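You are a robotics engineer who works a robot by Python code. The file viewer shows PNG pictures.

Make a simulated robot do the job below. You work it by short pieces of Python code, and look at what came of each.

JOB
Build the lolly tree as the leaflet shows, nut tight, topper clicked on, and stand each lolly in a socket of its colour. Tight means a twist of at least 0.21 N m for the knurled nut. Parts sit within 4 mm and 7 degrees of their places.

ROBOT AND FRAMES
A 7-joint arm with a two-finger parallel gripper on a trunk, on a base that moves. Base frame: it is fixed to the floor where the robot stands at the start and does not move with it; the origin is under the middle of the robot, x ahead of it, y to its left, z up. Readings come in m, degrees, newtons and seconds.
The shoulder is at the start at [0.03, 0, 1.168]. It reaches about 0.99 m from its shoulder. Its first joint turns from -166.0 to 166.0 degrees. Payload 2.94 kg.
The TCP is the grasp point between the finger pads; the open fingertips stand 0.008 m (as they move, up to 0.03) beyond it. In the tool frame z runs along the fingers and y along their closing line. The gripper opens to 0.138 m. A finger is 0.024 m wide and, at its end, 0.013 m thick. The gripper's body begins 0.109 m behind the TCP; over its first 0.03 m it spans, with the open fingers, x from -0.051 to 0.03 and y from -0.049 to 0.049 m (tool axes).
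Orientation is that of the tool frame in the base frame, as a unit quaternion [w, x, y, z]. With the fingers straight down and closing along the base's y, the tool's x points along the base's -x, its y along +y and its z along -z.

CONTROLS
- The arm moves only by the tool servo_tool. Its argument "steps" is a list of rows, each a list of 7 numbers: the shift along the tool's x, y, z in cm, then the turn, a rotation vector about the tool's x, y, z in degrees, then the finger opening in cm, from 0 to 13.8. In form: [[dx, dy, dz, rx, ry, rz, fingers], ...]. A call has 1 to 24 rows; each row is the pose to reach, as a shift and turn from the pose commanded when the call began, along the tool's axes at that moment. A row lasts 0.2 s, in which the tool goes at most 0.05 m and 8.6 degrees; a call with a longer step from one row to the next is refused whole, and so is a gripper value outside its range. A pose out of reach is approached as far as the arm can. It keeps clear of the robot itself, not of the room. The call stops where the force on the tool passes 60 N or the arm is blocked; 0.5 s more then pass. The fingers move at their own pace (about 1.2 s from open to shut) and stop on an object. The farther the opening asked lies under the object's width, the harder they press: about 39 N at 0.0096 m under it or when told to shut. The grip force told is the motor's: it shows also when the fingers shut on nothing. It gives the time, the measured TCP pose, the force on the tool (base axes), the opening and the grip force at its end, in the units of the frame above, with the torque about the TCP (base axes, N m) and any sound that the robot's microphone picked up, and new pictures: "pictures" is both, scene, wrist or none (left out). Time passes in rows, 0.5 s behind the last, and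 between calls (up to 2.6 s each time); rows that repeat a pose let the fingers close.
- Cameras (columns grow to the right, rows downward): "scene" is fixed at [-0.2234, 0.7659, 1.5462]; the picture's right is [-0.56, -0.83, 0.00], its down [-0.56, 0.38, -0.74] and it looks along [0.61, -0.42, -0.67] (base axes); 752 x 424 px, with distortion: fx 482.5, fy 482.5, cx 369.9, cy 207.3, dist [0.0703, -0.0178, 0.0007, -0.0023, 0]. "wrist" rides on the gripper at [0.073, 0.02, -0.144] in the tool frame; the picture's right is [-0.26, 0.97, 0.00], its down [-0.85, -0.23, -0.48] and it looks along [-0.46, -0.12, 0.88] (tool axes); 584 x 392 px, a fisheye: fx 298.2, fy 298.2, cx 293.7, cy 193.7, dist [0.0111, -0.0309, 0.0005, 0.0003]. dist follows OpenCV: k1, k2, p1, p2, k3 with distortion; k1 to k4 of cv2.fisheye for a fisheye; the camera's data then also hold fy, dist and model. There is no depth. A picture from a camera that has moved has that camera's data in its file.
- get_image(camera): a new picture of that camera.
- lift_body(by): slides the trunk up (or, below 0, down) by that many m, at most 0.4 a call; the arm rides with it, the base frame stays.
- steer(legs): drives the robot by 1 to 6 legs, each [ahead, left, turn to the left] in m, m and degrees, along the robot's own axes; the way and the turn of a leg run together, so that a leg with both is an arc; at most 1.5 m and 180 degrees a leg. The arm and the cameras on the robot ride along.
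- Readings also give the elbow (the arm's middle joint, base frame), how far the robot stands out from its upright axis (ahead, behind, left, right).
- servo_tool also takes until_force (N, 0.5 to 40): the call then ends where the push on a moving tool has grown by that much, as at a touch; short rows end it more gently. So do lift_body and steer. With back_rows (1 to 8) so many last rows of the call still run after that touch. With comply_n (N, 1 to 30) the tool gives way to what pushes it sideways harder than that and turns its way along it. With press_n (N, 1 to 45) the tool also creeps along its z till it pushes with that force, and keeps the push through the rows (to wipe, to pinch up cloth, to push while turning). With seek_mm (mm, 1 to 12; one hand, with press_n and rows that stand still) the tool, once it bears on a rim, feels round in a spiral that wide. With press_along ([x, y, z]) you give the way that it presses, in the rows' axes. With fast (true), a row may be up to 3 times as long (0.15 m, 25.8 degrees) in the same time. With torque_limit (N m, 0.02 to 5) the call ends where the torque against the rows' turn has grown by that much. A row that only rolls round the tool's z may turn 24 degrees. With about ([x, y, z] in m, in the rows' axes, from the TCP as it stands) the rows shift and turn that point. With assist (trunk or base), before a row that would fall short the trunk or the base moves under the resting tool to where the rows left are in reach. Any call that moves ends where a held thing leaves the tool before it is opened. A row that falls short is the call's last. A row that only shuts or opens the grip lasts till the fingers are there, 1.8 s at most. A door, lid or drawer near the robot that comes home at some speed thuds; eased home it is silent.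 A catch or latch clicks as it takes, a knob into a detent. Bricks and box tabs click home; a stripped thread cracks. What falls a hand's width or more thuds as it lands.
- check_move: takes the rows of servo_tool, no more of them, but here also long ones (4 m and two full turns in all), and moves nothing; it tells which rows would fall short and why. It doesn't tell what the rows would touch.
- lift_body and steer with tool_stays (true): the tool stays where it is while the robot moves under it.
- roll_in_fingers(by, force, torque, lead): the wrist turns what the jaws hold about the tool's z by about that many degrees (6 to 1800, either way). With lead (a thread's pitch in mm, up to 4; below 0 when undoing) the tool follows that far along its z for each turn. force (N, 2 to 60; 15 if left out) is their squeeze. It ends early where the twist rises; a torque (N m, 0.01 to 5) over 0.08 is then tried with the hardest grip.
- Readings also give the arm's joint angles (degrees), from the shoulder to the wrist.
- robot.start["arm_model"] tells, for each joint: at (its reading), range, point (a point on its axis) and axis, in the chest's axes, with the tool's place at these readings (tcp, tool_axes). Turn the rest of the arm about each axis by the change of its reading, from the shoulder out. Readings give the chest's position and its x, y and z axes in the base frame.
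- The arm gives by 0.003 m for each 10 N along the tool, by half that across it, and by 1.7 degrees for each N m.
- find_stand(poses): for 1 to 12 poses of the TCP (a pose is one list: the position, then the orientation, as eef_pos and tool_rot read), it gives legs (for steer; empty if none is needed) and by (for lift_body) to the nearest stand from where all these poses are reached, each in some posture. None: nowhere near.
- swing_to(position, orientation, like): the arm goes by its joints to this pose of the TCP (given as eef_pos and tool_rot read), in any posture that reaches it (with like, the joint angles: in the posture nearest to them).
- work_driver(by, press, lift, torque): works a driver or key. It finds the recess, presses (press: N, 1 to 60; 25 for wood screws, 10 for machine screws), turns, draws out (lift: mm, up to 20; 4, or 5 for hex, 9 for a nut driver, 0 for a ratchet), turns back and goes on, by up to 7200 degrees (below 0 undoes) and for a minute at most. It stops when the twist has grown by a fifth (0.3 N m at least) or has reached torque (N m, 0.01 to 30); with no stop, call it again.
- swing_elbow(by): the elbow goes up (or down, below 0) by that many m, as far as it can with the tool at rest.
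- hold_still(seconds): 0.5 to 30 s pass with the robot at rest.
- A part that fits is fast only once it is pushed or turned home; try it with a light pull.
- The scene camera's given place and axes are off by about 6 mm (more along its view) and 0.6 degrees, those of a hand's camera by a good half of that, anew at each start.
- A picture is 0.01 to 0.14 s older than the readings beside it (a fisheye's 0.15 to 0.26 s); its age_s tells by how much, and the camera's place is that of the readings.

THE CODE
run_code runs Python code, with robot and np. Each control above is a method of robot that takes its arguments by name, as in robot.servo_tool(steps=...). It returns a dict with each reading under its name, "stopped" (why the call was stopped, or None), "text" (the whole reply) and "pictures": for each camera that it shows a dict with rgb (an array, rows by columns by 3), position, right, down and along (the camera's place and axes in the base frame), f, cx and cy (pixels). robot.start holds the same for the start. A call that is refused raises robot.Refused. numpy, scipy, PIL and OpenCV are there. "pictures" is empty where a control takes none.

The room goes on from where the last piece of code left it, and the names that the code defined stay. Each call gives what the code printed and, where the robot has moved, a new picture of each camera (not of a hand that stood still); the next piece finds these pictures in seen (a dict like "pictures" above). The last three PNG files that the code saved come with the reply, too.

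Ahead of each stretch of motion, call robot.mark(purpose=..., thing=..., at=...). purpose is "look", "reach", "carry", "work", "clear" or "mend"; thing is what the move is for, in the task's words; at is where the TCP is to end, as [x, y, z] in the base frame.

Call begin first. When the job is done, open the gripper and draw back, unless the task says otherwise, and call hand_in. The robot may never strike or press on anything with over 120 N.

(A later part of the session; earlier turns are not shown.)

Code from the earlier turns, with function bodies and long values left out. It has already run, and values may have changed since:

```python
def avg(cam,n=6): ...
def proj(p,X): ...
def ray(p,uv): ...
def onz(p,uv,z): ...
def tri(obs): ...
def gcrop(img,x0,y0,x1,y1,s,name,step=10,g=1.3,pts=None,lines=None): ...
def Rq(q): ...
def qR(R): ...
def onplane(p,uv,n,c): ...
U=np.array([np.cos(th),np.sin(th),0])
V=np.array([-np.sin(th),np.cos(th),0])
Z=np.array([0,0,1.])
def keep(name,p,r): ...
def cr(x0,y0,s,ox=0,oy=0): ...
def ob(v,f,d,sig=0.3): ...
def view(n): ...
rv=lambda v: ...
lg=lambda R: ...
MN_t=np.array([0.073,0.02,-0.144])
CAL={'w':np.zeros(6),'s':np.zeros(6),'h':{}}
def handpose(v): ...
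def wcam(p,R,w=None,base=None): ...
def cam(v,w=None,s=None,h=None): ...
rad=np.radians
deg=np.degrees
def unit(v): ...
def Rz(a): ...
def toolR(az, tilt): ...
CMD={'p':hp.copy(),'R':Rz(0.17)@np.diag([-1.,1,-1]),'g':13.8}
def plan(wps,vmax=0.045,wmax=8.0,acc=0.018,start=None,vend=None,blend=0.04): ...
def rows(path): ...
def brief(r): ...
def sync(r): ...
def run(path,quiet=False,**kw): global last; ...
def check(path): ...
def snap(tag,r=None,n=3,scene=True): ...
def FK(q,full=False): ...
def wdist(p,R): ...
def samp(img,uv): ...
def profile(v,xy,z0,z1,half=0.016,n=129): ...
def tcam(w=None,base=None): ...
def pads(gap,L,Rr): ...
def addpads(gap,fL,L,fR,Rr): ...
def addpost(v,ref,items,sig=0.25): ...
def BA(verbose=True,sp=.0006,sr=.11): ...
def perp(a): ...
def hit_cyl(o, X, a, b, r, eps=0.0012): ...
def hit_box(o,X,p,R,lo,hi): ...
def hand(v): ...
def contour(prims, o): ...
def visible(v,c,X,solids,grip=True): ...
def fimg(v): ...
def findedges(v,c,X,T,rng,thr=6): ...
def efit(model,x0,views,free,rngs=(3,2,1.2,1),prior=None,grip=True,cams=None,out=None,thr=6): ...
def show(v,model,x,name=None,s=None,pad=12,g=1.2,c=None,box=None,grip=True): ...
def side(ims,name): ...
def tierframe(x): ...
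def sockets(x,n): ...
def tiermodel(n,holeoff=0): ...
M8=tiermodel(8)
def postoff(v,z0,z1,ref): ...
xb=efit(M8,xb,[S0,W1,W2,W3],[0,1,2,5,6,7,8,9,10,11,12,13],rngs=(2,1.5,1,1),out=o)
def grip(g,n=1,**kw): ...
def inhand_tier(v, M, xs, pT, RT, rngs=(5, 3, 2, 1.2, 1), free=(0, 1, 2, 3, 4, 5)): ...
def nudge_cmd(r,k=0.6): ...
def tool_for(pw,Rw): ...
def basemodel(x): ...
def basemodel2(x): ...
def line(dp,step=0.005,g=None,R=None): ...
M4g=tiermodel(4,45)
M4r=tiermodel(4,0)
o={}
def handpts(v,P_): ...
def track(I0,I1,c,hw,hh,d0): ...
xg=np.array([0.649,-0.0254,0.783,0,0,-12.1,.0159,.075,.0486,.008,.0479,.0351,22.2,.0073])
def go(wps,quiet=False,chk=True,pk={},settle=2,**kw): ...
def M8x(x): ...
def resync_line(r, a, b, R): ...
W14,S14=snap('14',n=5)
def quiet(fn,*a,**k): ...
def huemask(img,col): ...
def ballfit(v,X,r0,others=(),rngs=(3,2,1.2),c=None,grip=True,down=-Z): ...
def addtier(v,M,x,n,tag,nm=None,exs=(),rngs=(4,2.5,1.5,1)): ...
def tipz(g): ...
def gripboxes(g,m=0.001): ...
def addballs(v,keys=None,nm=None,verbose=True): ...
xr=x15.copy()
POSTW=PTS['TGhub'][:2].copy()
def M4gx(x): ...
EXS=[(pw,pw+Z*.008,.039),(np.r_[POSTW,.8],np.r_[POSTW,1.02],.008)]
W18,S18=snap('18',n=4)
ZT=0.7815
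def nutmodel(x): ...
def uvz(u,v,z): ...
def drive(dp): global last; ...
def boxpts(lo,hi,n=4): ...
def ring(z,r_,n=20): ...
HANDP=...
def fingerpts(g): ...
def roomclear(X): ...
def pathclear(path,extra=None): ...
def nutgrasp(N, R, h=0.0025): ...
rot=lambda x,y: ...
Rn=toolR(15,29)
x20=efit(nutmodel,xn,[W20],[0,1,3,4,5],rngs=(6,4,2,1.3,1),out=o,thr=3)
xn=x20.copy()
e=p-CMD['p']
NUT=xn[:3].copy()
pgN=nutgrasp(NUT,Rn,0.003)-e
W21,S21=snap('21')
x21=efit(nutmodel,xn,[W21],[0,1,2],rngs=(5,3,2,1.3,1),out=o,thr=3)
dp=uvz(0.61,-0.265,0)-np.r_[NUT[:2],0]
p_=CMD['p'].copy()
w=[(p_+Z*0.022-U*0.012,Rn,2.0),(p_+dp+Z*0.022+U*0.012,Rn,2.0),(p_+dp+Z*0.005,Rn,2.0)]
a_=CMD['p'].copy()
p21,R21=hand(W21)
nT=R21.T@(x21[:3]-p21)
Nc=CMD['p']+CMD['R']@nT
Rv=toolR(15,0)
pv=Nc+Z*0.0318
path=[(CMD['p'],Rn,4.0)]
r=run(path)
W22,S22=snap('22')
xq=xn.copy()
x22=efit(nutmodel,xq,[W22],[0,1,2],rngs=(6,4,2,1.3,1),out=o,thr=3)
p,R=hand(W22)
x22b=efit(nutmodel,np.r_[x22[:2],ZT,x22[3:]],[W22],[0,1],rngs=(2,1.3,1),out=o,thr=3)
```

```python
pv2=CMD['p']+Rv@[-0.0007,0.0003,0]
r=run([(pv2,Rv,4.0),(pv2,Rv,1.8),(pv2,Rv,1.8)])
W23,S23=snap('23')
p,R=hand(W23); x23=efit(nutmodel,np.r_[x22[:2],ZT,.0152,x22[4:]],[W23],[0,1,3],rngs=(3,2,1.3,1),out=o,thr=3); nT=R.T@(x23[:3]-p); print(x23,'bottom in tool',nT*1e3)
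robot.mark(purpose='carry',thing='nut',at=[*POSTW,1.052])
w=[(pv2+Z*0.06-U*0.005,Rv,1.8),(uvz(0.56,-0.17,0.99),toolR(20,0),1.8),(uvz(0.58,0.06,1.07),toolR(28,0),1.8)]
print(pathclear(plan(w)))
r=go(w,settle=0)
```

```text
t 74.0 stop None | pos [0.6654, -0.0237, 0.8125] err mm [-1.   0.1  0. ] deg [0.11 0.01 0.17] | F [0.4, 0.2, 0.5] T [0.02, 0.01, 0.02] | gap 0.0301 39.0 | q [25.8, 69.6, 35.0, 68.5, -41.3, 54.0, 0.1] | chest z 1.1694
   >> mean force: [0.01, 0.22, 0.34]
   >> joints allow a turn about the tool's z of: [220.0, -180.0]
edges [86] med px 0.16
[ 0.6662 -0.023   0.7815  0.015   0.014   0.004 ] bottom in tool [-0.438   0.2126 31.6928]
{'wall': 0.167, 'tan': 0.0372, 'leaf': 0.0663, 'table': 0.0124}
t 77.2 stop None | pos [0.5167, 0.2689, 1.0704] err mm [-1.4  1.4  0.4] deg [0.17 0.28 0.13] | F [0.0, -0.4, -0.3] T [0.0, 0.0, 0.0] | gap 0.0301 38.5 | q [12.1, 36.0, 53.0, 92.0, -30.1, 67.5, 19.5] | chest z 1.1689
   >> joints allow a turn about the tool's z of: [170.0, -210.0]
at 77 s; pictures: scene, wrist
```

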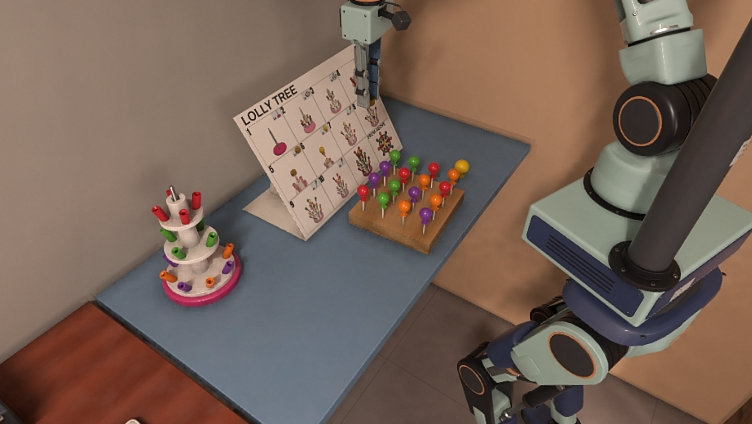

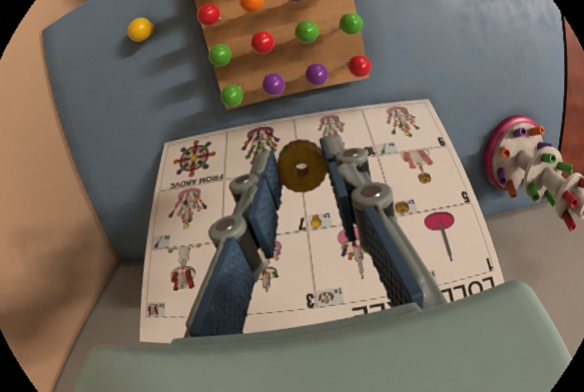

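```python
TREE={'p':np.r_[POSTW,0.],'yaw':0.25}
xb[6:]=[.016,.075,.0654,.008,.0662,.0335,28.0,.0073]; xg[6:]=[.016,.075,.0486,.008,.0479,.0351,22.0,.0073]; xr[6:]=[.016,.042,.0376,.008,.0351,.0354,16.0,.0073]
ZB,ZG,ZR=0.801,0.8755,0.9505
def tiers():
    out=[]
    for x,z,dy in ((xb,ZB,0),(xg,ZG,45),(xr,ZR,0)):
        y=x.copy(); y[:3]=TREE['p']+Z*z; y[3:5]=0; y[5]=TREE['yaw']+dy; out.append(y)
    return out
def socks():
    b,g,r_=tiers(); S={}
    for k,s in enumerate(sockets(b,8)): S[('orange' if k%2==0 else 'purple',45*k)]=s
    for k,s in enumerate(sockets(g,4)): S[('green',45+90*k)]=s
    for k,s in enumerate(sockets(r_,4)): S[('red',90*k)]=s
    return S
HEAD=0.063  # mouth to head centre, seated (guess for now)
LL=0.085
def treesolids(placed=(),topper=True):
    b,g,r_=tiers(); P_=TREE['p']; so=M8(b)[1]+M4g(g)[1]+M4r(r_)[1]+[(P_+Z*ZT,P_+Z*ZB,.075),(P_+Z*.99,P_+Z*1.007,.015),(P_+Z*1.0,P_+Z*1.024,.008)]
    balls=[(P_+Z*1.042,.016)] if topper else []
    S=socks()
    for k in placed:
        m,a=S[k]; so+=[(m,m+a*HEAD,.002),(m+a*(HEAD-.027),m+a*HEAD,.008)]; balls.append((m+a*HEAD,.0125))
    return so,balls
def sdf(X,so,balls):
    d=np.full(len(X),9.)
    for a,b,r_ in so:
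        ax=b-a; H=np.linalg.norm(ax); ax=ax/H; t=(X-a)@ax; q=np.sqrt(np.maximum(((X-a)**2).sum(1)-t*t,0))-r_; h=np.abs(t-H/2)-H/2
        d=np.minimum(d,np.hypot(np.maximum(q,0),np.maximum(h,0))+np.minimum(np.maximum(q,h),0))
    for c,r_ in balls: d=np.minimum(d,np.linalg.norm(X-c,axis=1)-r_)
    return d
def blocked(o,X,so,balls):
    X=np.atleast_2d(X); bad=np.zeros(len(X),bool)
    for a,b,r_ in so: bad|=hit_cyl(o,X,a,b,r_,0.004)
    d=X-o; Ln=np.linalg.norm(d,axis=1); d=d/Ln[:,None]
    for c,r_ in balls:
        t=d@(c-o); bad|=(t>0)&(t<Ln)&(np.linalg.norm(np.cross(d,c-o),axis=1)<r_+.001)
    return bad
HZ=0.020  # head centre along the tool's z
def placeR(key,phi,gam):
    # phi: direction (about the stick, 0 = outward) to which the hand leans; gam: lean from the stick's axis; camera on the leaning side
    m,a=socks()[key]; t=unit(np.cross(Z,a)); e=np.cross(t,a); l=e*np.cos(rad(phi))+t*np.sin(rad(phi))
    d=a*np.cos(rad(gam))+l*np.sin(rad(gam)); x=l*np.cos(rad(gam))-a*np.sin(rad(gam)); z=-d
    return np.c_[x,np.cross(z,x),z]
FP25,FP38=fingerpts(.025),fingerpts(.038); HP25=np.vstack([HANDP,FP25]); HP38=np.vstack([HANDP,FP38])
def evalplace(key,phi,gam,obs,SH):
    m,a=socks()[key]; R=placeR(key,phi,gam); so,balls=obs; out={}
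    ps=m+a*HEAD-R[:,2]*HZ; pp=m+a*(LL+.008)-R[:,2]*HZ
    wd=[np.linalg.norm(q-.272*R[:,2]-SH) for q in(ps,pp)]; out['wmax'],out['wmin']=max(wd),min(wd)
    X=np.vstack([HP38@R.T+ps,HP25@R.T+pp]); rc=roomclear(X); out['room']=min(rc.values())
    near=X[np.linalg.norm(X[:,:2]-TREE['p'][:2],axis=1)<.15]; out['tree']=sdf(near,so,balls).min()
    c=pp+R@(MN_t+CAL['w'][:3]); e1,e2=perp(a); q=np.array([m+.005*(np.cos(t)*e1+np.sin(t)*e2) for t in np.linspace(0,6.28,7)[:-1]]+[m+a*.008,m+a*.02,m+a*.035])
    out['vis']=1-blocked(c,q,so,balls).mean(); out['az']=deg(np.arctan2(-R[1,0],-R[0,0])) if abs(R[2,0])<.97 else 0; out['tilt']=deg(np.arccos(-R[2,2])); out['azy']=(deg(np.arctan2(R[1,1],R[0,1]))-90+180)%360-180
    return out
import time; t0=time.time()
SH=uvz(0.068,0.35,1.169)
ORDER=[('orange',a) for a in(0,90,270,180)]+[('purple',a) for a in(45,315,135,225)]+[('green',a) for a in(45,315,135,225)]+[('red',a) for a in(0,90,270,180)]
for n,key in enumerate(ORDER):
    obs=treesolids(ORDER[:n]); res=[]
    for gam in (10,20,30,40,50):
        for phi in range(-180,180,20):
            R=placeR(key,phi,gam); azy=(deg(np.arctan2(R[1,1],R[0,1]))-90+180)%360-180
            if abs(azy-30)>115: continue
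            e=evalplace(key,phi,gam,obs,SH)
            sc_=min(e['room'],e['tree'],.02)-max(0,e['wmax']-.67)*.5-max(0,.3-e['wmin'])+.01*e['vis']-abs(e['azy']-25)*2e-5
            res.append((sc_,phi,gam,e))
    res.sort(key=lambda a:-a[0])
    for s,phi,gam,e in res[:2]: print(key,phi,gam,{k:round(float(v),3) for k,v in e.items()})
print(time.time()-t0)
```

```text
('orange', 0) -140 50 {'wmax': 0.639, 'wmin': 0.626, 'room': 0.011, 'tree': 0.003, 'vis': 1.0, 'az': 27.729, 'tilt': 32.537, 'azy': 36.784}
('orange', 0) -120 50 {'wmax': 0.678, 'wmin': 0.666, 'room': 0.001, 'tree': 0.014, 'vis': 1.0, 'az': 41.116, 'tilt': 41.637, 'azy': 57.07}
('orange', 90) 140 30 {'wmax': 0.659, 'wmin': 0.649, 'room': 0.068, 'tree': 0.019, 'vis': 1.0, 'az': 56.095, 'tilt': 19.183, 'azy': 53.716}
('orange', 90) 120 40 {'wmax': 0.614, 'wmin': 0.604, 'room': 0.075, 'tree': 0.016, 'vis': 1.0, 'az': 44.219, 'tilt': 34.181, 'azy': 33.43}
('orange', 270) -60 10 {'wmax': 0.527, 'wmin': 0.524, 'room': 0.031, 'tree': 0.021, 'vis': 1.0, 'az': 22.749, 'tilt': 34.027, 'azy': 33.43}
('orange', 270) -60 20 {'wmax': 0.485, 'wmin': 0.481, 'room': 0.034, 'tree': 0.022, 'vis': 1.0, 'az': 17.602, 'tilt': 41.46, 'azy': 33.43}
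('orange', 180) 20 10 {'wmax': 0.431, 'wmin': 0.42, 'room': 0.089, 'tree': 0.029, 'vis': 1.0, 'az': 24.853, 'tilt': 37.54, 'azy': 18.066}
('orange', 180) 20 20 {'wmax': 0.401, 'wmin': 0.388, 'room': 0.088, 'tree': 0.03, 'vis': 1.0, 'az': 27.685, 'tilt': 47.249, 'azy': 18.066}
('purple', 45) 140 50 {'wmax': 0.681, 'wmin': 0.667, 'room': 0.014, 'tree': 0.003, 'vis': 1.0, 'az': 17.771, 'tilt': 32.537, 'azy': 8.716}
('purple', 45) 160 40 {'wmax': 0.7, 'wmin': 0.686, 'room': 0.012, 'tree': 0.008, 'vis': 1.0, 'az': 29.634, 'tilt': 16.271, 'azy': 27.434}
('purple', 315) -140 30 {'wmax': 0.615, 'wmin': 0.608, 'room': 0.015, 'tree': 0.017, 'vis': 1.0, 'az': -10.595, 'tilt': 19.183, 'azy': -8.216}
('purple', 315) -140 40 {'wmax': 0.572, 'wmin': 0.566, 'room': 0.039, 'tree': 0.013, 'vis': 1.0, 'az': -13.763, 'tilt': 24.832, 'azy': -8.216}
('purple', 135) 20 10 {'wmax': 0.629, 'wmin': 0.627, 'room': 0.089, 'tree': 0.026, 'vis': 1.0, 'az': -20.147, 'tilt': 37.54, 'azy': -26.934}
('purple', 135) 20 20 {'wmax': 0.622, 'wmin': 0.622, 'room': 0.088, 'tree': 0.026, 'vis': 1.0, 'az': -17.315, 'tilt': 47.249, 'azy': -26.934}
('purple', 225) -20 10 {'wmax': 0.392, 'wmin': 0.377, 'room': 0.089, 'tree': 0.026, 'vis': 1.0, 'az': 20.647, 'tilt': 37.54, 'azy': 27.434}
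('purple', 225) -20 20 {'wmax': 0.36, 'wmin': 0.342, 'room': 0.088, 'tree': 0.026, 'vis': 1.0, 'az': 17.815, 'tilt': 47.249, 'azy': 27.434}
('green', 45) -180 40 {'wmax': 0.656, 'wmin': 0.641, 'room': 0.034, 'tree': 0.019, 'vis': 0.0, 'az': 45.25, 'tilt': 18.0, 'azy': 45.25}
('green', 45) 160 40 {'wmax': 0.652, 'wmin': 0.637, 'room': 0.042, 'tree': 0.011, 'vis': 0.222, 'az': 29.158, 'tilt': 20.522, 'azy': 26.602}
('green', 315) -160 20 {'wmax': 0.665, 'wmin': 0.656, 'room': 0.053, 'tree': 0.018, 'vis': 1.0, 'az': -26.001, 'tilt': 7.403, 'azy': -26.102}
('green', 315) -180 30 {'wmax': 0.676, 'wmin': 0.669, 'room': 0.046, 'tree': 0.023, 'vis': 0.556, 'az': -44.75, 'tilt': 8.0, 'azy': -44.75}
('green', 135) 0 10 {'wmax': 0.642, 'wmin': 0.638, 'room': 0.124, 'tree': 0.024, 'vis': 1.0, 'az': -44.75, 'tilt': 32.0, 'azy': -44.75}
('green', 135) 0 20 {'wmax': 0.645, 'wmin': 0.642, 'room': 0.125, 'tree': 0.025, 'vis': 1.0, 'az': -44.75, 'tilt': 42.0, 'azy': -44.75}
('green', 225) 0 10 {'wmax': 0.442, 'wmin': 0.435, 'room': 0.134, 'tree': 0.024, 'vis': 1.0, 'az': 45.25, 'tilt': 32.0, 'azy': 45.25}
('green', 225) 0 20 {'wmax': 0.402, 'wmin': 0.394, 'room': 0.133, 'tree': 0.025, 'vis': 1.0, 'az': 45.25, 'tilt': 42.0, 'azy': 45.25}
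('red', 0) -160 30 {'wmax': 0.656, 'wmin': 0.642, 'room': 0.059, 'tree': 0.022, 'vis': 0.778, 'az': 18.095, 'tilt': 15.849, 'azy': 19.533}
('red', 0) 160 40 {'wmax': 0.673, 'wmin': 0.66, 'room': 0.049, 'tree': 0.018, 'vis': 1.0, 'az': -16.526, 'tilt': 25.463, 'azy': -19.033}
('red', 90) 160 30 {'wmax': 0.639, 'wmin': 0.627, 'room': 0.079, 'tree': 0.022, 'vis': 1.0, 'az': 72.405, 'tilt': 15.849, 'azy': 70.967}
('red', 90) 160 40 {'wmax': 0.6, 'wmin': 0.588, 'room': 0.08, 'tree': 0.018, 'vis': 1.0, 'az': 73.474, 'tilt': 25.463, 'azy': 70.967}
('red', 270) -20 40 {'wmax': 0.507, 'wmin': 0.504, 'room': 0.092, 'tree': 0.021, 'vis': 1.0, 'az': 63.276, 'tilt': 55.258, 'azy': 70.967}
('red', 270) -20 50 {'wmax': 0.489, 'wmin': 0.488, 'room': 0.089, 'tree': 0.022, 'vis': 1.0, 'az': 59.496, 'tilt': 65.199, 'azy': 70.967}
('red', 180) 20 40 {'wmax': 0.39, 'wmin': 0.389, 'room': 0.167, 'tree': 0.021, 'vis': 1.0, 'az': 27.224, 'tilt': 55.258, 'azy': 19.533}
('red', 180) 20 50 {'wmax': 0.363, 'wmin': 0.358, 'room': 0.168, 'tree': 0.022, 'vis': 1.0, 'az': 31.004, 'tilt': 65.199, 'azy': 19.533}
20.92168140411377
at 77 s; pictures: none, as the robot has not moved
```

```python
def placeR(key,phi,gam,beta=0):
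    m,a=socks()[key]; t=unit(np.cross(Z,a)); e=np.cross(t,a); l=e*np.cos(rad(phi))+t*np.sin(rad(phi))
    d=a*np.cos(rad(gam))+l*np.sin(rad(gam)); x=l*np.cos(rad(gam))-a*np.sin(rad(gam)); z=-d
    return np.c_[x,np.cross(z,x),z]@Rz(beta)
FP34=fingerpts(.034); HP34=np.vstack([HANDP,FP34])
def evalR(key,R,obs,SH):
    m,a=socks()[key]; so,balls=obs; out={}
    ps=m+a*HEAD-R[:,2]*HZ; pp=m+a*(LL+.006)-R[:,2]*HZ
    wd=[np.linalg.norm(q-.272*R[:,2]-SH) for q in(ps,pp)]; out['wmax'],out['wmin']=max(wd),min(wd)
    X=np.vstack([HP34@R.T+ps,HP25@R.T+pp]); rc=roomclear(X); out['room']=min(rc.values())
    near=X[np.linalg.norm(X[:,:2]-TREE['p'][:2],axis=1)<.15]; out['tree']=sdf(near,so,balls).min()
    c=pp+R@(MN_t+CAL['w'][:3]); e1,e2=perp(a); q=np.array([m+.005*(np.cos(t)*e1+np.sin(t)*e2) for t in np.linspace(0,6.28,7)[:-1]]+[m+a*.008,m+a*.02,m+a*.035])
    out['vis']=1-blocked(c,q,so,balls).mean(); out['tilt']=deg(np.arccos(-R[2,2])); out['azy']=(deg(np.arctan2(R[1,1],R[0,1]))-90+180)%360-180; out['ys']=deg(np.arcsin(R[:,1]@a))
    return out
from scipy.optimize import minimize
t0=time.time()
for SHu,SHv in ((0.068,0.37),(0.12,0.37)):
  SH=uvz(SHu,SHv,1.169)
  for key,n,starts in ((('orange',0),0,[(-130,45,0),(-150,40,-10),(150,45,0)]),(('purple',45),4,[(145,42,0),(-140,45,0)])):
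    obs=treesolids(ORDER[:n])
    def cost(x):
        e=evalR(key,placeR(key,*x),obs,SH); return -(min(e['room'],e['tree'])-max(0,e['wmax']-.68)*.5+.004*e['vis']-max(0,abs(e['ys'])-12)*.002-max(0,x[1]-55)*.002)
    for s in starts:
        sol=minimize(cost,s,method='Nelder-Mead',options=dict(initial_simplex=np.array(s)+np.r_[[[0,0,0]],np.eye(3)*10],maxfev=70))
        print(SHu,key,np.round(sol.x),{k:round(float(v),3) for k,v in evalR(key,placeR(key,*sol.x),obs,SH).items()})
print(time.time()-t0)
```

```text
0.068 ('orange', 0) [-132.   47.   16.] {'wmax': 0.667, 'wmin': 0.655, 'room': 0.016, 'tree': 0.016, 'vis': 1.0, 'tilt': 33.456, 'azy': 28.243, 'ys': 11.877}
0.068 ('orange', 0) [-140.   43.   17.] {'wmax': 0.67, 'wmin': 0.658, 'room': 0.016, 'tree': 0.017, 'vis': 1.0, 'tilt': 27.283, 'azy': 19.264, 'ys': 11.771}
0.068 ('orange', 0) [170.  45.  -5.] {'wmax': 0.691, 'wmin': 0.679, 'room': 0.004, 'tree': 0.001, 'vis': 0.222, 'tilt': 18.097, 'azy': -3.191, 'ys': -3.766}
0.068 ('purple', 45) [144.  47. -12.] {'wmax': 0.68, 'wmin': 0.667, 'room': 0.019, 'tree': 0.016, 'vis': 1.0, 'tilt': 28.179, 'azy': 24.346, 'ys': -8.939}
0.068 ('purple', 45) [-156.   55.  -12.] {'wmax': 0.679, 'wmin': 0.668, 'room': 0.002, 'tree': -0.004, 'vis': 0.667, 'tilt': 30.717, 'azy': 77.077, 'ys': -10.02}
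0.12 ('orange', 0) [-132.   47.   16.] {'wmax': 0.615, 'wmin': 0.604, 'room': 0.016, 'tree': 0.016, 'vis': 1.0, 'tilt': 33.456, 'azy': 28.243, 'ys': 11.877}
0.12 ('orange', 0) [-142.   43.   17.] {'wmax': 0.616, 'wmin': 0.604, 'room': 0.017, 'tree': 0.017, 'vis': 1.0, 'tilt': 26.313, 'azy': 17.966, 'ys': 11.385}
0.12 ('orange', 0) [155.  50.  -5.] {'wmax': 0.667, 'wmin': 0.657, 'room': -0.002, 'tree': -0.002, 'vis': 0.778, 'tilt': 26.81, 'azy': -17.421, 'ys': -4.104}
0.12 ('purple', 45) [145.  42. -11.] {'wmax': 0.649, 'wmin': 0.636, 'room': 0.019, 'tree': 0.019, 'vis': 1.0, 'tilt': 24.4, 'azy': 23.792, 'ys': -7.17}
0.12 ('purple', 45) [-152.   55.   -4.] {'wmax': 0.641, 'wmin': 0.63, 'room': -0.001, 'tree': -0.001, 'vis': 0.667, 'tilt': 32.064, 'azy': 73.916, 'ys': -3.28}
13.824418544769287
at 77 s; pictures: none, as the robot has not moved
```

```python
r=drive(0.338*V+0.004*U)
W24,S24=snap('24')
# stud tip height from the close side view
c=cam(W14); tip=ray(c,cr(280,225,10)(478,930)); s=np.linalg.norm(POSTW-c['position'][:2])/np.linalg.norm(tip[:2]); print('stud tip',c['position']+tip*s)
c=cam(W18); print('tip from W18',onz(c,cr(265,140,9,640)(1050,665),1.018),tri([(cam(W14),cr(280,225,10)(478,925)),(c,cr(265,140,9,640)(1050,665))]))
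for az in (0,20,40):
    R=toolR(az,0); print(az,wdist(np.r_[POSTW,1.06],R),check([(np.r_[POSTW,1.06],R,1.8)]))
```

```text
t 80.5 stop None | pos [0.3988, 0.5814, 1.0691] err mm [0. 0. 0.] deg [ 0.06 -0.22  0.02] | F [-0.1, -0.8, -1.9] T [0.0, 0.01, 0.02] | gap 0.0301 38.7 | q [12.1, 35.7, 52.9, 92.3, -30.3, 67.3, 19.6] | chest z 1.1698
[-0.0984, 0.3651, -0.1] [0.0432 0.3766 1.1698]
stud tip [0.4981 0.6851 1.0207]
tip from W18 [0.5007 0.6873 1.018 ] (array([0.4987, 0.6856, 1.0204]), [array([0.3, 0. ]), array([-0.3, -0.1])])
0 0.6689031970977422 every row is in reach
20 0.6689031970977422 every row is in reach
40 0.6689031970977422 every row is in reach
at 81 s; pictures: scene, wrist
```

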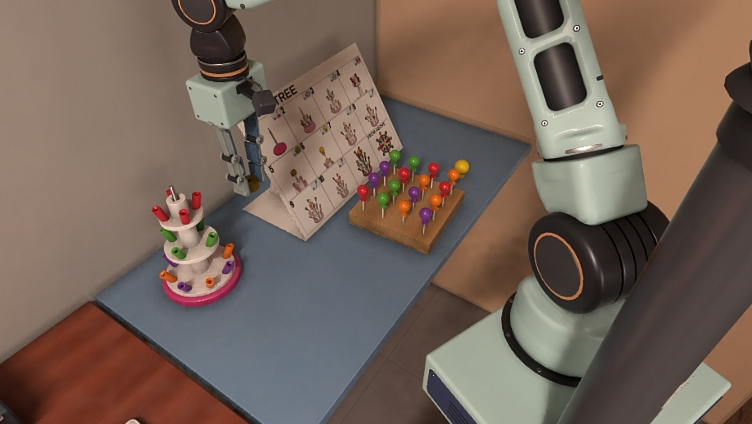

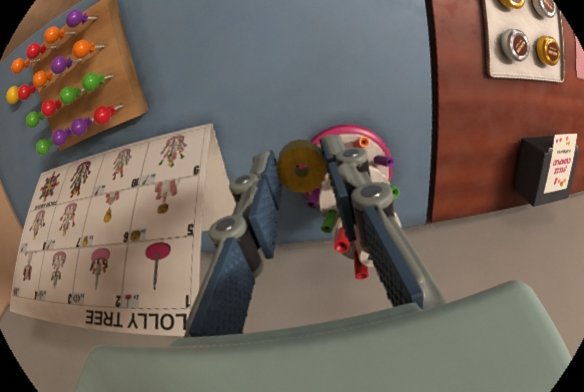

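```python
TIPZ=1.0205; Rv=toolR(32,0); nT=np.array([-0.0004,0.0,0.0317])
pt=np.r_[POSTW,TIPZ+0.012]-Rv@nT
r=go([(pt+[-0.02,-0.02,0.018],Rv,1.8),(pt,Rv,1.8)],pk=dict(vmax=0.04,acc=0.012))
W25,S25=snap('25',n=4); p,R=hand(W25); print('hand-cmd',(p-CMD['p'])*1e3,deg(lg(R@CMD['R'].T)))
xq=np.r_[p+R@nT,.015,.014,.004]; xq=efit(nutmodel,xq,[W25],[0,1],rngs=(2,1.3,1),thr=3); print('nut',xq[:3],R.T@(xq[:3]-p)*1e3)
nutsol=[(xq[:3],xq[:3]+Z*.014,.0155)]
def treemodel(x,which=(0,1,2)):
    # x: x,y,dz,rx,ry,yaw  (tilt about the base's foot)
    pr=[];so=[]; Rt=rv([rad(x[3]),rad(x[4]),0])
    for i,(M,y,z,dy) in enumerate(((M8,xb,ZB,0),(M4g,xg,ZG,45),(M4r,xr,ZR,0))):
        y=y.copy(); y[:3]=np.array([x[0],x[1],ZT+x[2]])+Rt@(Z*(z-ZT)); y[3:5]=x[3:5]; y[5]=x[5]+dy; a,b=M(y); so+=b
        if i in which: pr+=a[:4]+a[8:]
    return pr,so+[(np.array([x[0],x[1],.99]),np.array([x[0],x[1],1.02]),.004)]+EXS
EXS=nutsol
xt0=np.array([*POSTW,0,0,0,.25])
xw=efit(treemodel,xt0,[W25],[0,1,2,5],rngs=(4,2.5,1.5,1),out=o); print('tree wrist',xw,o['sd'])
xw2=efit(lambda x:treemodel(x,(2,)),xt0,[W25],[0,1,5],rngs=(4,2.5,1.5,1),out=o); print('red tier wrist',xw2,o['sd'])
xs_=efit(treemodel,xt0,[S25],[0,1,5],rngs=(2,1.5,1),out=o); print('tree scene',xs_)
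xns=efit(nutmodel,xq,[S25],[0,1],rngs=(2,1.3,1),thr=3,grip=False); print('nut scene',xns[:3])
side([show(W25,treemodel,xw,s=6),gcrop(S25['rgb'],145,150,205,225,10,None,10,1.4,pts=proj(cam(S25),[xq[:3],np.r_[POSTW,TIPZ]]))],'a.png')
```

```text
t 82.8 stop None | pos [0.4968, 0.6855, 1.0647] err mm [-1.   0.6  0.5] deg [ 0.09 -0.33  0.16] | F [-0.3, 0.2, -0.3] T [0.0, -0.04, 0.01] | gap 0.0301 39.0 | q [-11.1, 56.4, 45.7, 51.3, -37.0, 83.5, 13.2] | chest z 1.1701
   >> mean force: [0.35, -0.31, -0.93]
   >> joints allow a turn about the tool's z of: [170.0, -190.0]
hand-cmd [-0.2047  0.3398  1.3679] [ 0.057  -0.3254  0.0603]
edges [81] med px 0.23
nut [0.498  0.6857 1.0339] [-0.4367  0.2538 31.6996]
edges [419] med px 0.28
tree wrist [0.4977 0.6852 0.0033 0.     0.     0.3325] [0.0001 0.     0.0003 0.     0.     0.0669]
edges [152] med px 0.28
red tier wrist [0.4982 0.6856 0.     0.     0.     0.0362] [0.0001 0.0001 0.     0.     0.     0.1229]
edges [682] med px 0.2
tree scene [0.4977 0.6852 0.     0.     0.     0.3124]
edges [84] med px 0.14
nut scene [0.4971 0.6866 1.0339]
at 83 s; pictures: scene, wrist, a.png
```

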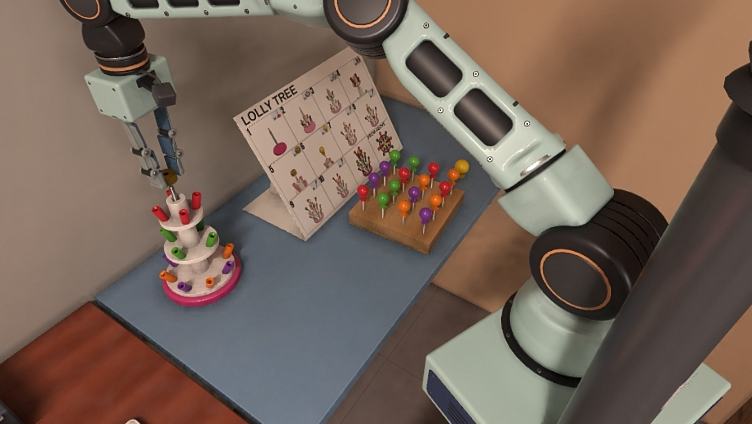

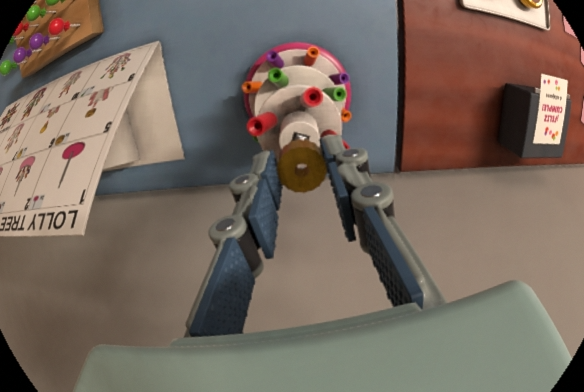

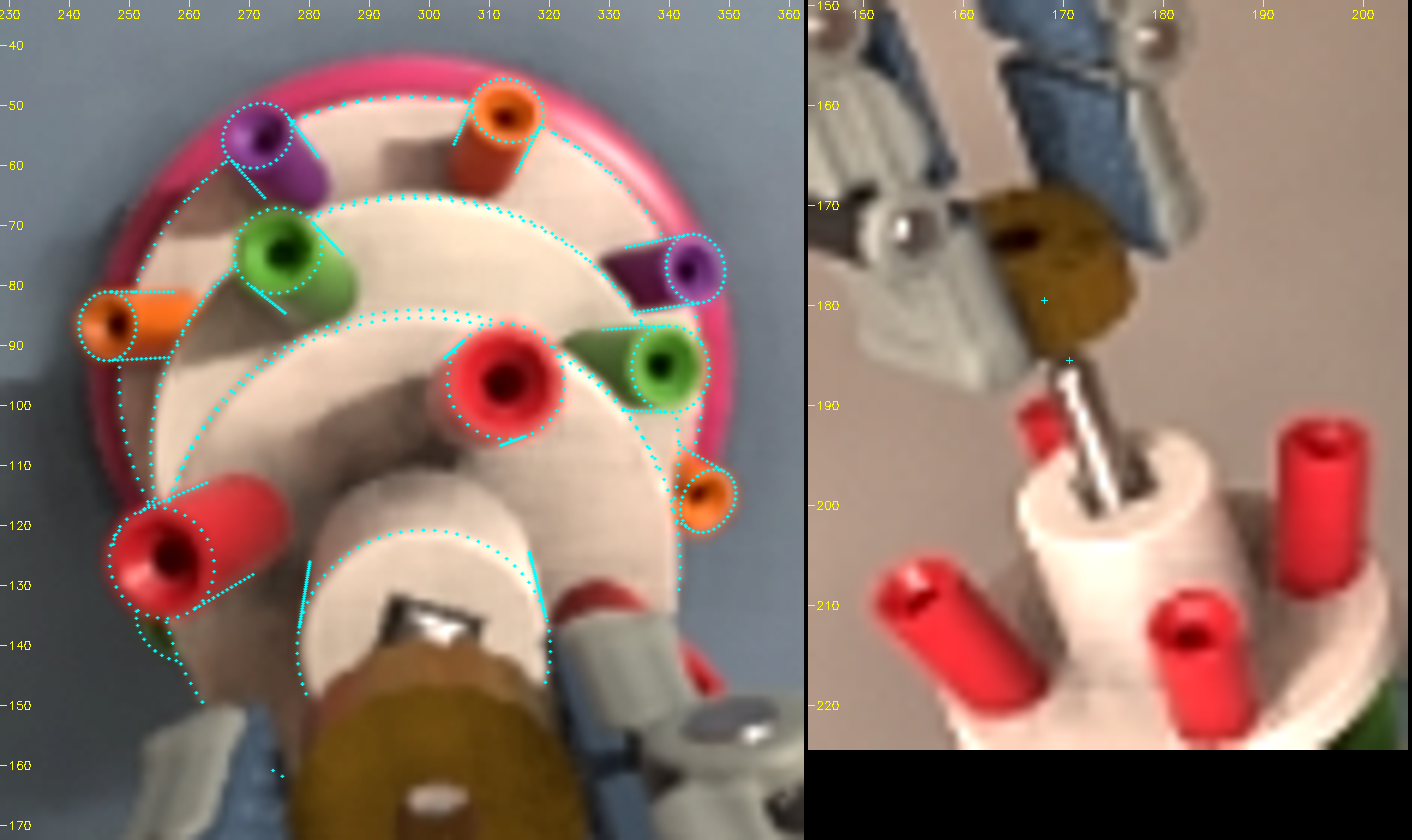

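```python
Rc=rv(rad(np.array([-0.05,0.3,0])))@CMD['R']; pc=CMD['p']+CMD['R']@nT-Rc@nT+[0,-0.0004,0]
r=run([(pc-Z*d,Rc,1.8) for d in np.arange(0.003,0.0241,0.003)],until_force=4)
if r['stopped']: resync_line(r,pc,pc-Z,Rc)
print('nut bottom',np.array(r['eef_pos'])+Rq(r['tool_rot'])@nT)
```

```text
t 84.7 stop None | pos [0.498, 0.6853, 1.0414] err mm [0.1 0.8 1.2] deg [ 0.3  -0.35  0.16] | F [1.4, 1.4, -0.4] T [0.02, -0.04, 0.0] | gap 0.0301 38.9 | q [-10.5, 57.4, 45.0, 53.6, -37.1, 80.7, 13.7] | chest z 1.1701
   >> joints allow a turn about the tool's z of: [170.0, -190.0]
nut bottom [0.4984 0.6857 1.0097]
at 85 s; pictures: scene, wrist
```

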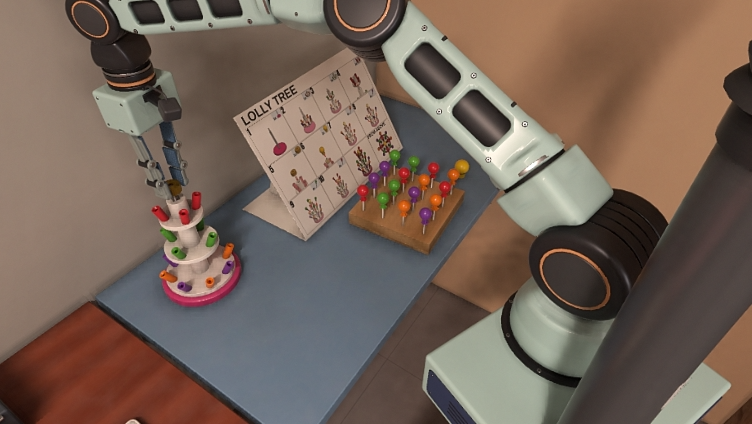

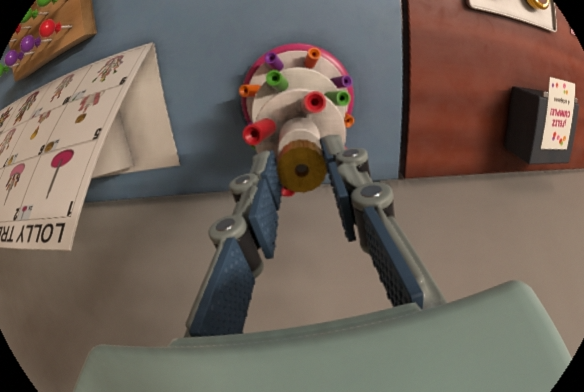

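```python
pc=CMD['p']+[0.0001,0.0001,0]; Rc=CMD['R']
r=run([(pc-Z*d,Rc,1.8) for d in np.arange(0.002,0.0201,0.002)],until_force=4)
if r['stopped']: resync_line(r,pc,pc-Z,Rc)
print('nut bottom',np.array(r['eef_pos'])+Rq(r['tool_rot'])@nT)
W26,S26=snap('26')
side([gcrop(W26['rgb'],250,100,360,210,7,None,10,1.5),gcrop(S26['rgb'],145,160,205,235,10,None,10,1.4)],'a.png')
```

```text
t 86.8 stop stopped in row 8: the force on the tool changed by as much as was asked; the commanded pose now lies on the row's line, as far along as the tool got | pos [0.4984, 0.6844, 1.0286] err mm [ 0.4 -0.2  8.4] deg [ 0.16 -0.27  0.05] | F [-0.2, 0.0, 0.2] T [0.03, 0.02, -0.02] | gap 0.0301 38.6 | q [-10.6, 58.2, 44.5, 54.1, -37.2, 79.5, 13.8] | chest z 1.1701
   >> joints allow a turn about the tool's z of: [170.0, -190.0]
   >> stopped in row 8: the force on the tool changed by as much as was asked; the commanded pose now lies on the row's line, as far along as the tool got
nut bottom [0.4987 0.6847 0.9969]
at 87 s; pictures: scene, wrist, a.png
```

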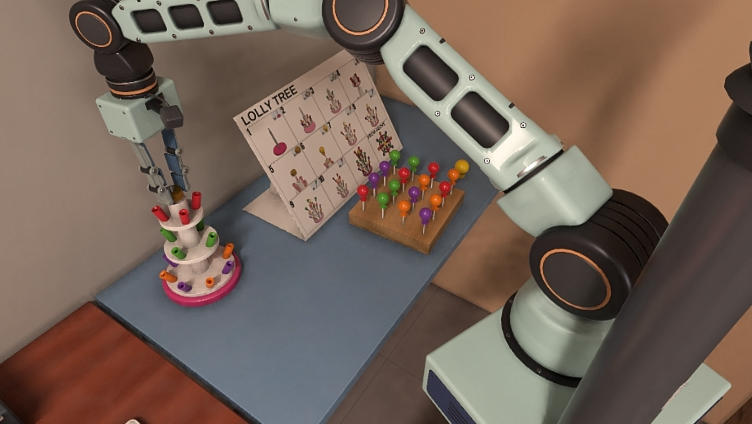

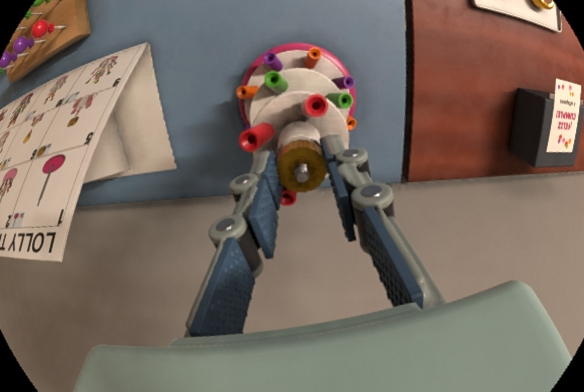

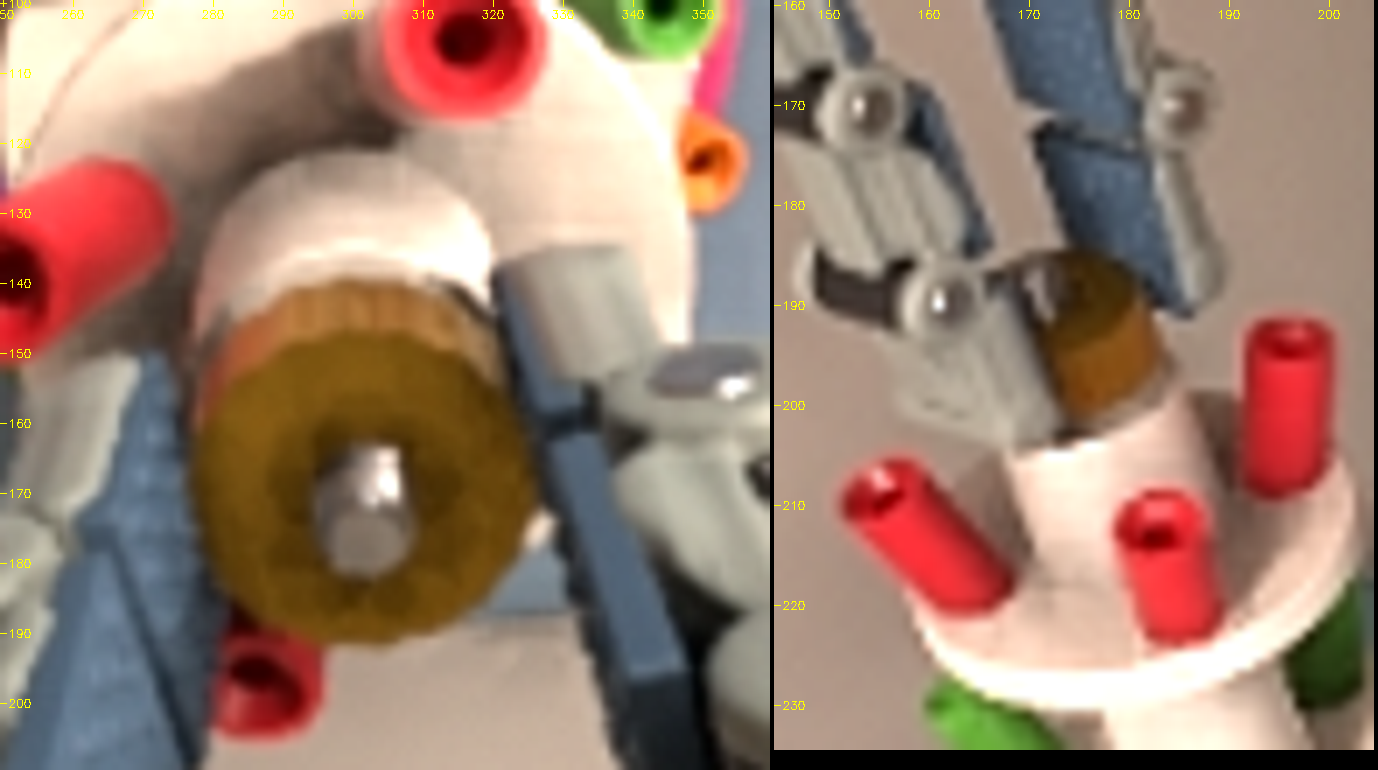

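```python
robot.mark(purpose='work',thing='nut',at=(CMD['p']-Z*0.004).tolist())
r=robot.roll_in_fingers(by=1500,lead=1.25); last=r; print(r['text'])
```

```text
t: 152.3
eef_pos: [0.4994, 0.6859, 1.0244]
tool_rot: [-0.004, 0.862, 0.508, 0.003]
ft_force: [0.2, -0.4, 0.3]
mean force: [-0.03, -0.11, 0.01]
torque: [-0.02, 0.03, 0.0]
finger_gap: 0.045
grasp_force: 0.0
joint angles: [-36.5, 52.8, -16.0, 54.7, 13.6, 73.6, 141.9]
elbow: [0.1848, 0.5396, 1.3624]
trunk travel left (down, up): [-0.389, 0.064]
robot x, y, heading: [-0.0985, 0.3654, -0.1]
stands out: [0.673, 0.283, 0.394, 0.283]
chest position: [-0.0984, 0.3669, 1.1701]
chest axes: [[1.0, 0.0, 0.0], [0.0, 1.0, 0.0], [0.0, 0.0, 1.0]]
fingers rolled: 1230.0
strokes: 8
at 152 s; pictures: scene, wrist
```

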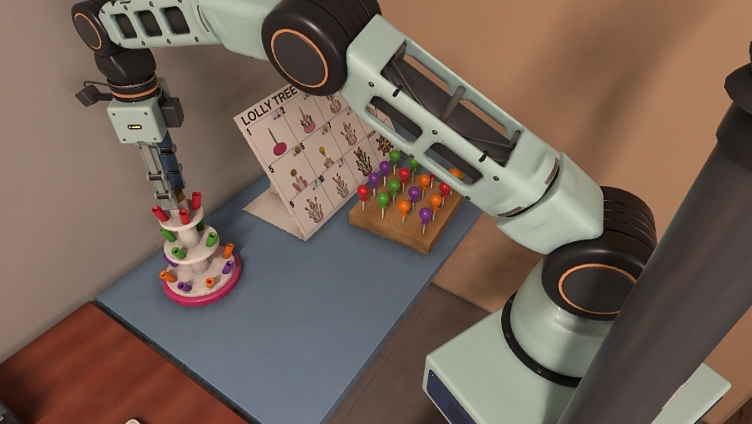

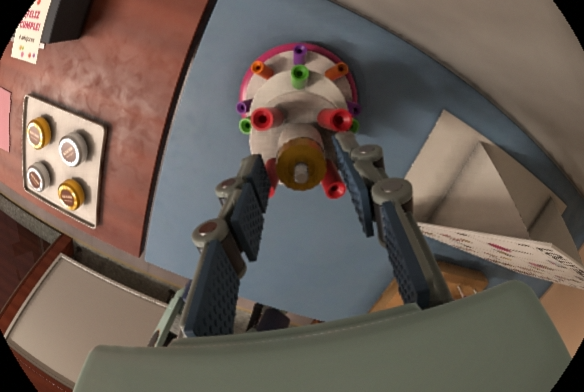

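```python
print({k:v for k,v in r.items() if k in('stopped','fingers rolled','strokes') or 'stop' in k}, list(r.keys()))
sync(r); CMD['g']=4.5
W27,S27=snap('27',n=4); p,R=hand(W27)
EXS=[(np.r_[POSTW,.9925],np.r_[POSTW,1.0065],.0155)]
xw=efit(treemodel,xt0,[W27],[0,1,2,5],rngs=(4,2.5,1.5,1),out=o); print('tree wrist',xw)
xw2=efit(lambda x:treemodel(x,(2,)),xw,[W27],[0,1,2,5],rngs=(2.5,1.5,1),out=o); print('red wrist',xw2, 'hub top',ZR+xw2[2]+.042)
xs_=efit(treemodel,xt0,[S27],[0,1,5],rngs=(2,1.5,1),out=o); print('tree scene',xs_)
xq=efit(nutmodel,np.r_[xw2[:2],ZR+xw2[2]+.042,.015,.014,.004],[W27],[2],rngs=(3,2,1.3,1),thr=3,out=o); print('nut',xq[:3],o['sd'][2],'in tool',R.T@(xq[:3]-p)*1e3, 'tool z',R[:,2])
side([show(W27,nutmodel,xq,s=8,pad=28,g=1.5),gcrop(S27['rgb'],145,160,205,235,10,None,10,1.4)],'a.png')
```

```text
{'stopped': None, 'fingers rolled': 1230.0, 'strokes': 8} ['stopped', 'text', 't', 'eef_pos', 'tool_rot', 'ft_force', 'mean force', 'torque', 'finger_gap', 'grasp_force', 'joint angles', 'elbow', 'trunk travel left (down, up)', 'robot x, y, heading', 'stands out', 'chest position', 'chest axes', 'fingers rolled', 'strokes', 'pictures']
edges [420] med px 0.31
tree wrist [0.5006 0.6872 0.0041 0.     0.     0.0931]
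edges [175] med px 0.26
red wrist [0.5004 0.687  0.0033 0.     0.     0.212 ] hub top 0.9958373714021412
edges [628] med px 0.2
tree scene [0.4977 0.6852 0.     0.     0.     0.3406]
edges [78] med px 0.35
nut [0.5004 0.687  0.9946] 0.00019768550614842592 in tool [ 1.4758  0.519  30.4469] tool z [ 0.0013  0.0099 -0.9999]
at 152 s; pictures: a.png
```

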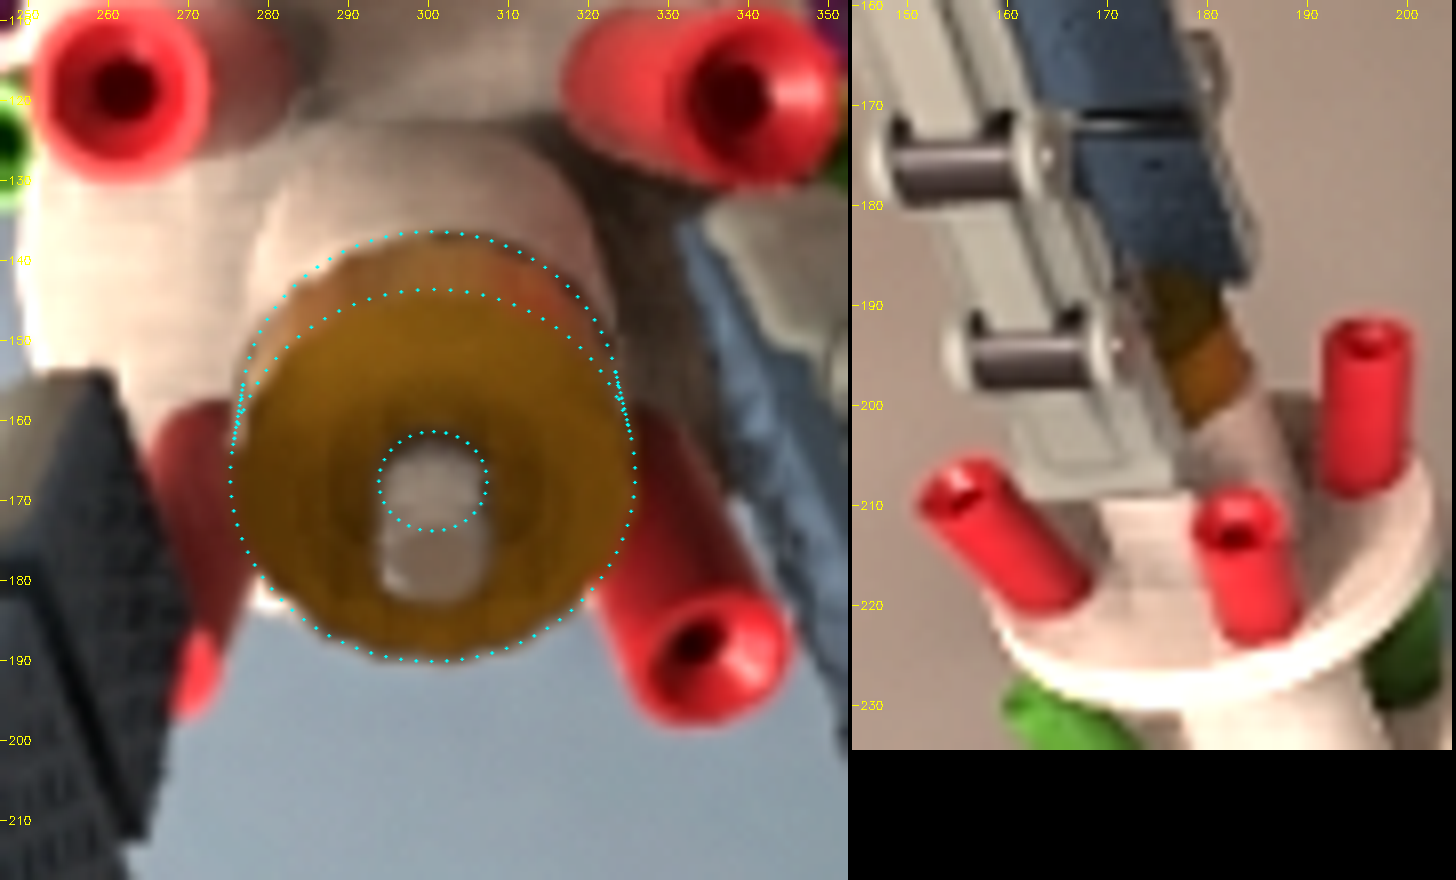

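```python
r=robot.roll_in_fingers(by=300,lead=1.25); last=r; print(r['text'],r['stopped'])
sync(r); S28=keep('S28',avg('scene',3),r)
print('tree scene',efit(treemodel,xt0,[S28],[0,1,5],rngs=(2,1.5,1)))
```

```text
t: 196.1
eef_pos: [0.4989, 0.6868, 1.0241]
tool_rot: [-0.004, 0.799, -0.601, -0.001]
ft_force: [-0.2, -0.4, 0.6]
mean force: [0.2, -0.12, 0.02]
torque: [0.0, -0.04, 0.01]
finger_gap: 0.045
grasp_force: 0.1
joint angles: [-18.6, 53.8, 23.6, 54.6, -19.4, 74.5, -67.6]
elbow: [0.2196, 0.48, 1.3583]
trunk travel left (down, up): [-0.389, 0.064]
robot x, y, heading: [-0.0985, 0.3654, -0.1]
stands out: [0.651, 0.283, 0.372, 0.283]
chest position: [-0.0984, 0.3669, 1.1701]
chest axes: [[1.0, 0.0, 0.0], [0.0, 1.0, 0.0], [0.0, 0.0, 1.0]]
fingers rolled: 255.0
strokes: 6
stopped: it turns too hard, or the strokes slip, at about 0.45 N m it turns too hard, or the strokes slip, at about 0.45 N m
edges [624] med px 0.2
tree scene [0.4976 0.6852 0.     0.     0.     0.275 ]
at 196 s; pictures: scene, wrist
```

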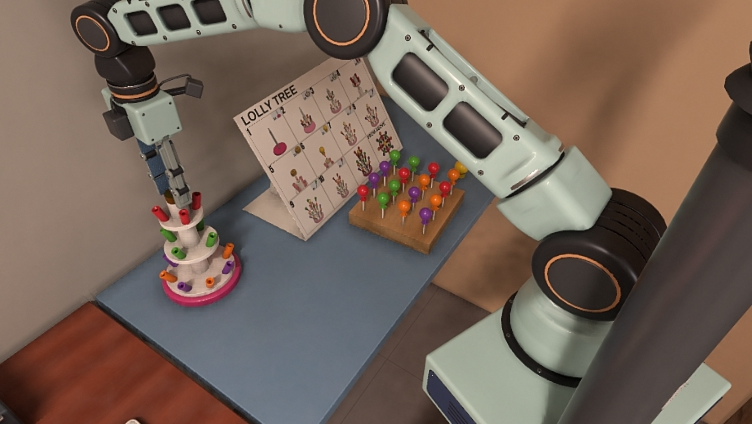

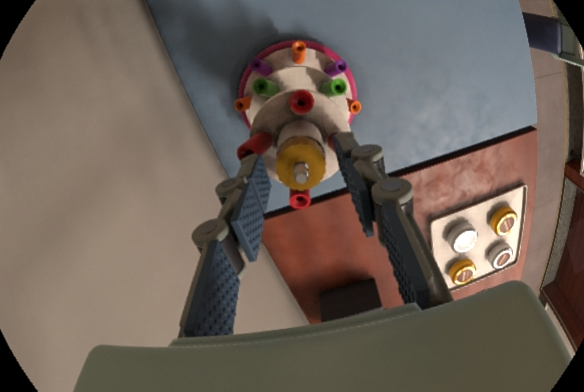

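```python
CMD['g']=4.5; p_=CMD['p']+Z*0.003; R_=CMD['R']
r=run([(p_,R_,4.5),(p_,R_,2.6),(p_,R_,2.6)])
R0_=Rq(r['tool_rot'])
r=run([(p_,R_@Rz(a),2.6) for a in np.arange(1,21,1.0)],torque_limit=0.3)
print('turned',deg(lg(R0_.T@Rq(r['tool_rot']))))
```

```text
t 197.2 stop None | pos [0.4995, 0.6862, 1.0267] err mm [ 0.6 -0.6 -0.4] deg [0. 0. 0.] | F [-0.3, 0.1, 1.6] T [-0.03, 0.04, -0.03] | gap 0.03 13.2 | q [-18.7, 53.7, 23.7, 54.3, -19.3, 74.9, -67.6] | chest z 1.1701
   >> mean force: [-0.18, 0.16, 0.39]
   >> joints allow a turn about the tool's z of: [260.0, -110.0]
t 202.0 stop None | pos [0.4997, 0.6862, 1.0266] err mm [ 0.8 -0.6 -0.5] deg [-0.2   0.09  0.09] | F [0.1, -0.4, -0.6] T [0.0, -0.01, 0.12] | gap 0.0294 13.9 | q [-20.3, 53.3, 19.9, 54.2, -16.2, 74.6, -49.3] | chest z 1.1701
   >> joints allow a turn about the tool's z of: [240.0, -130.0]
turned [-0.1158  0.1846 19.91  ]
at 202 s; pictures: scene, wrist
```

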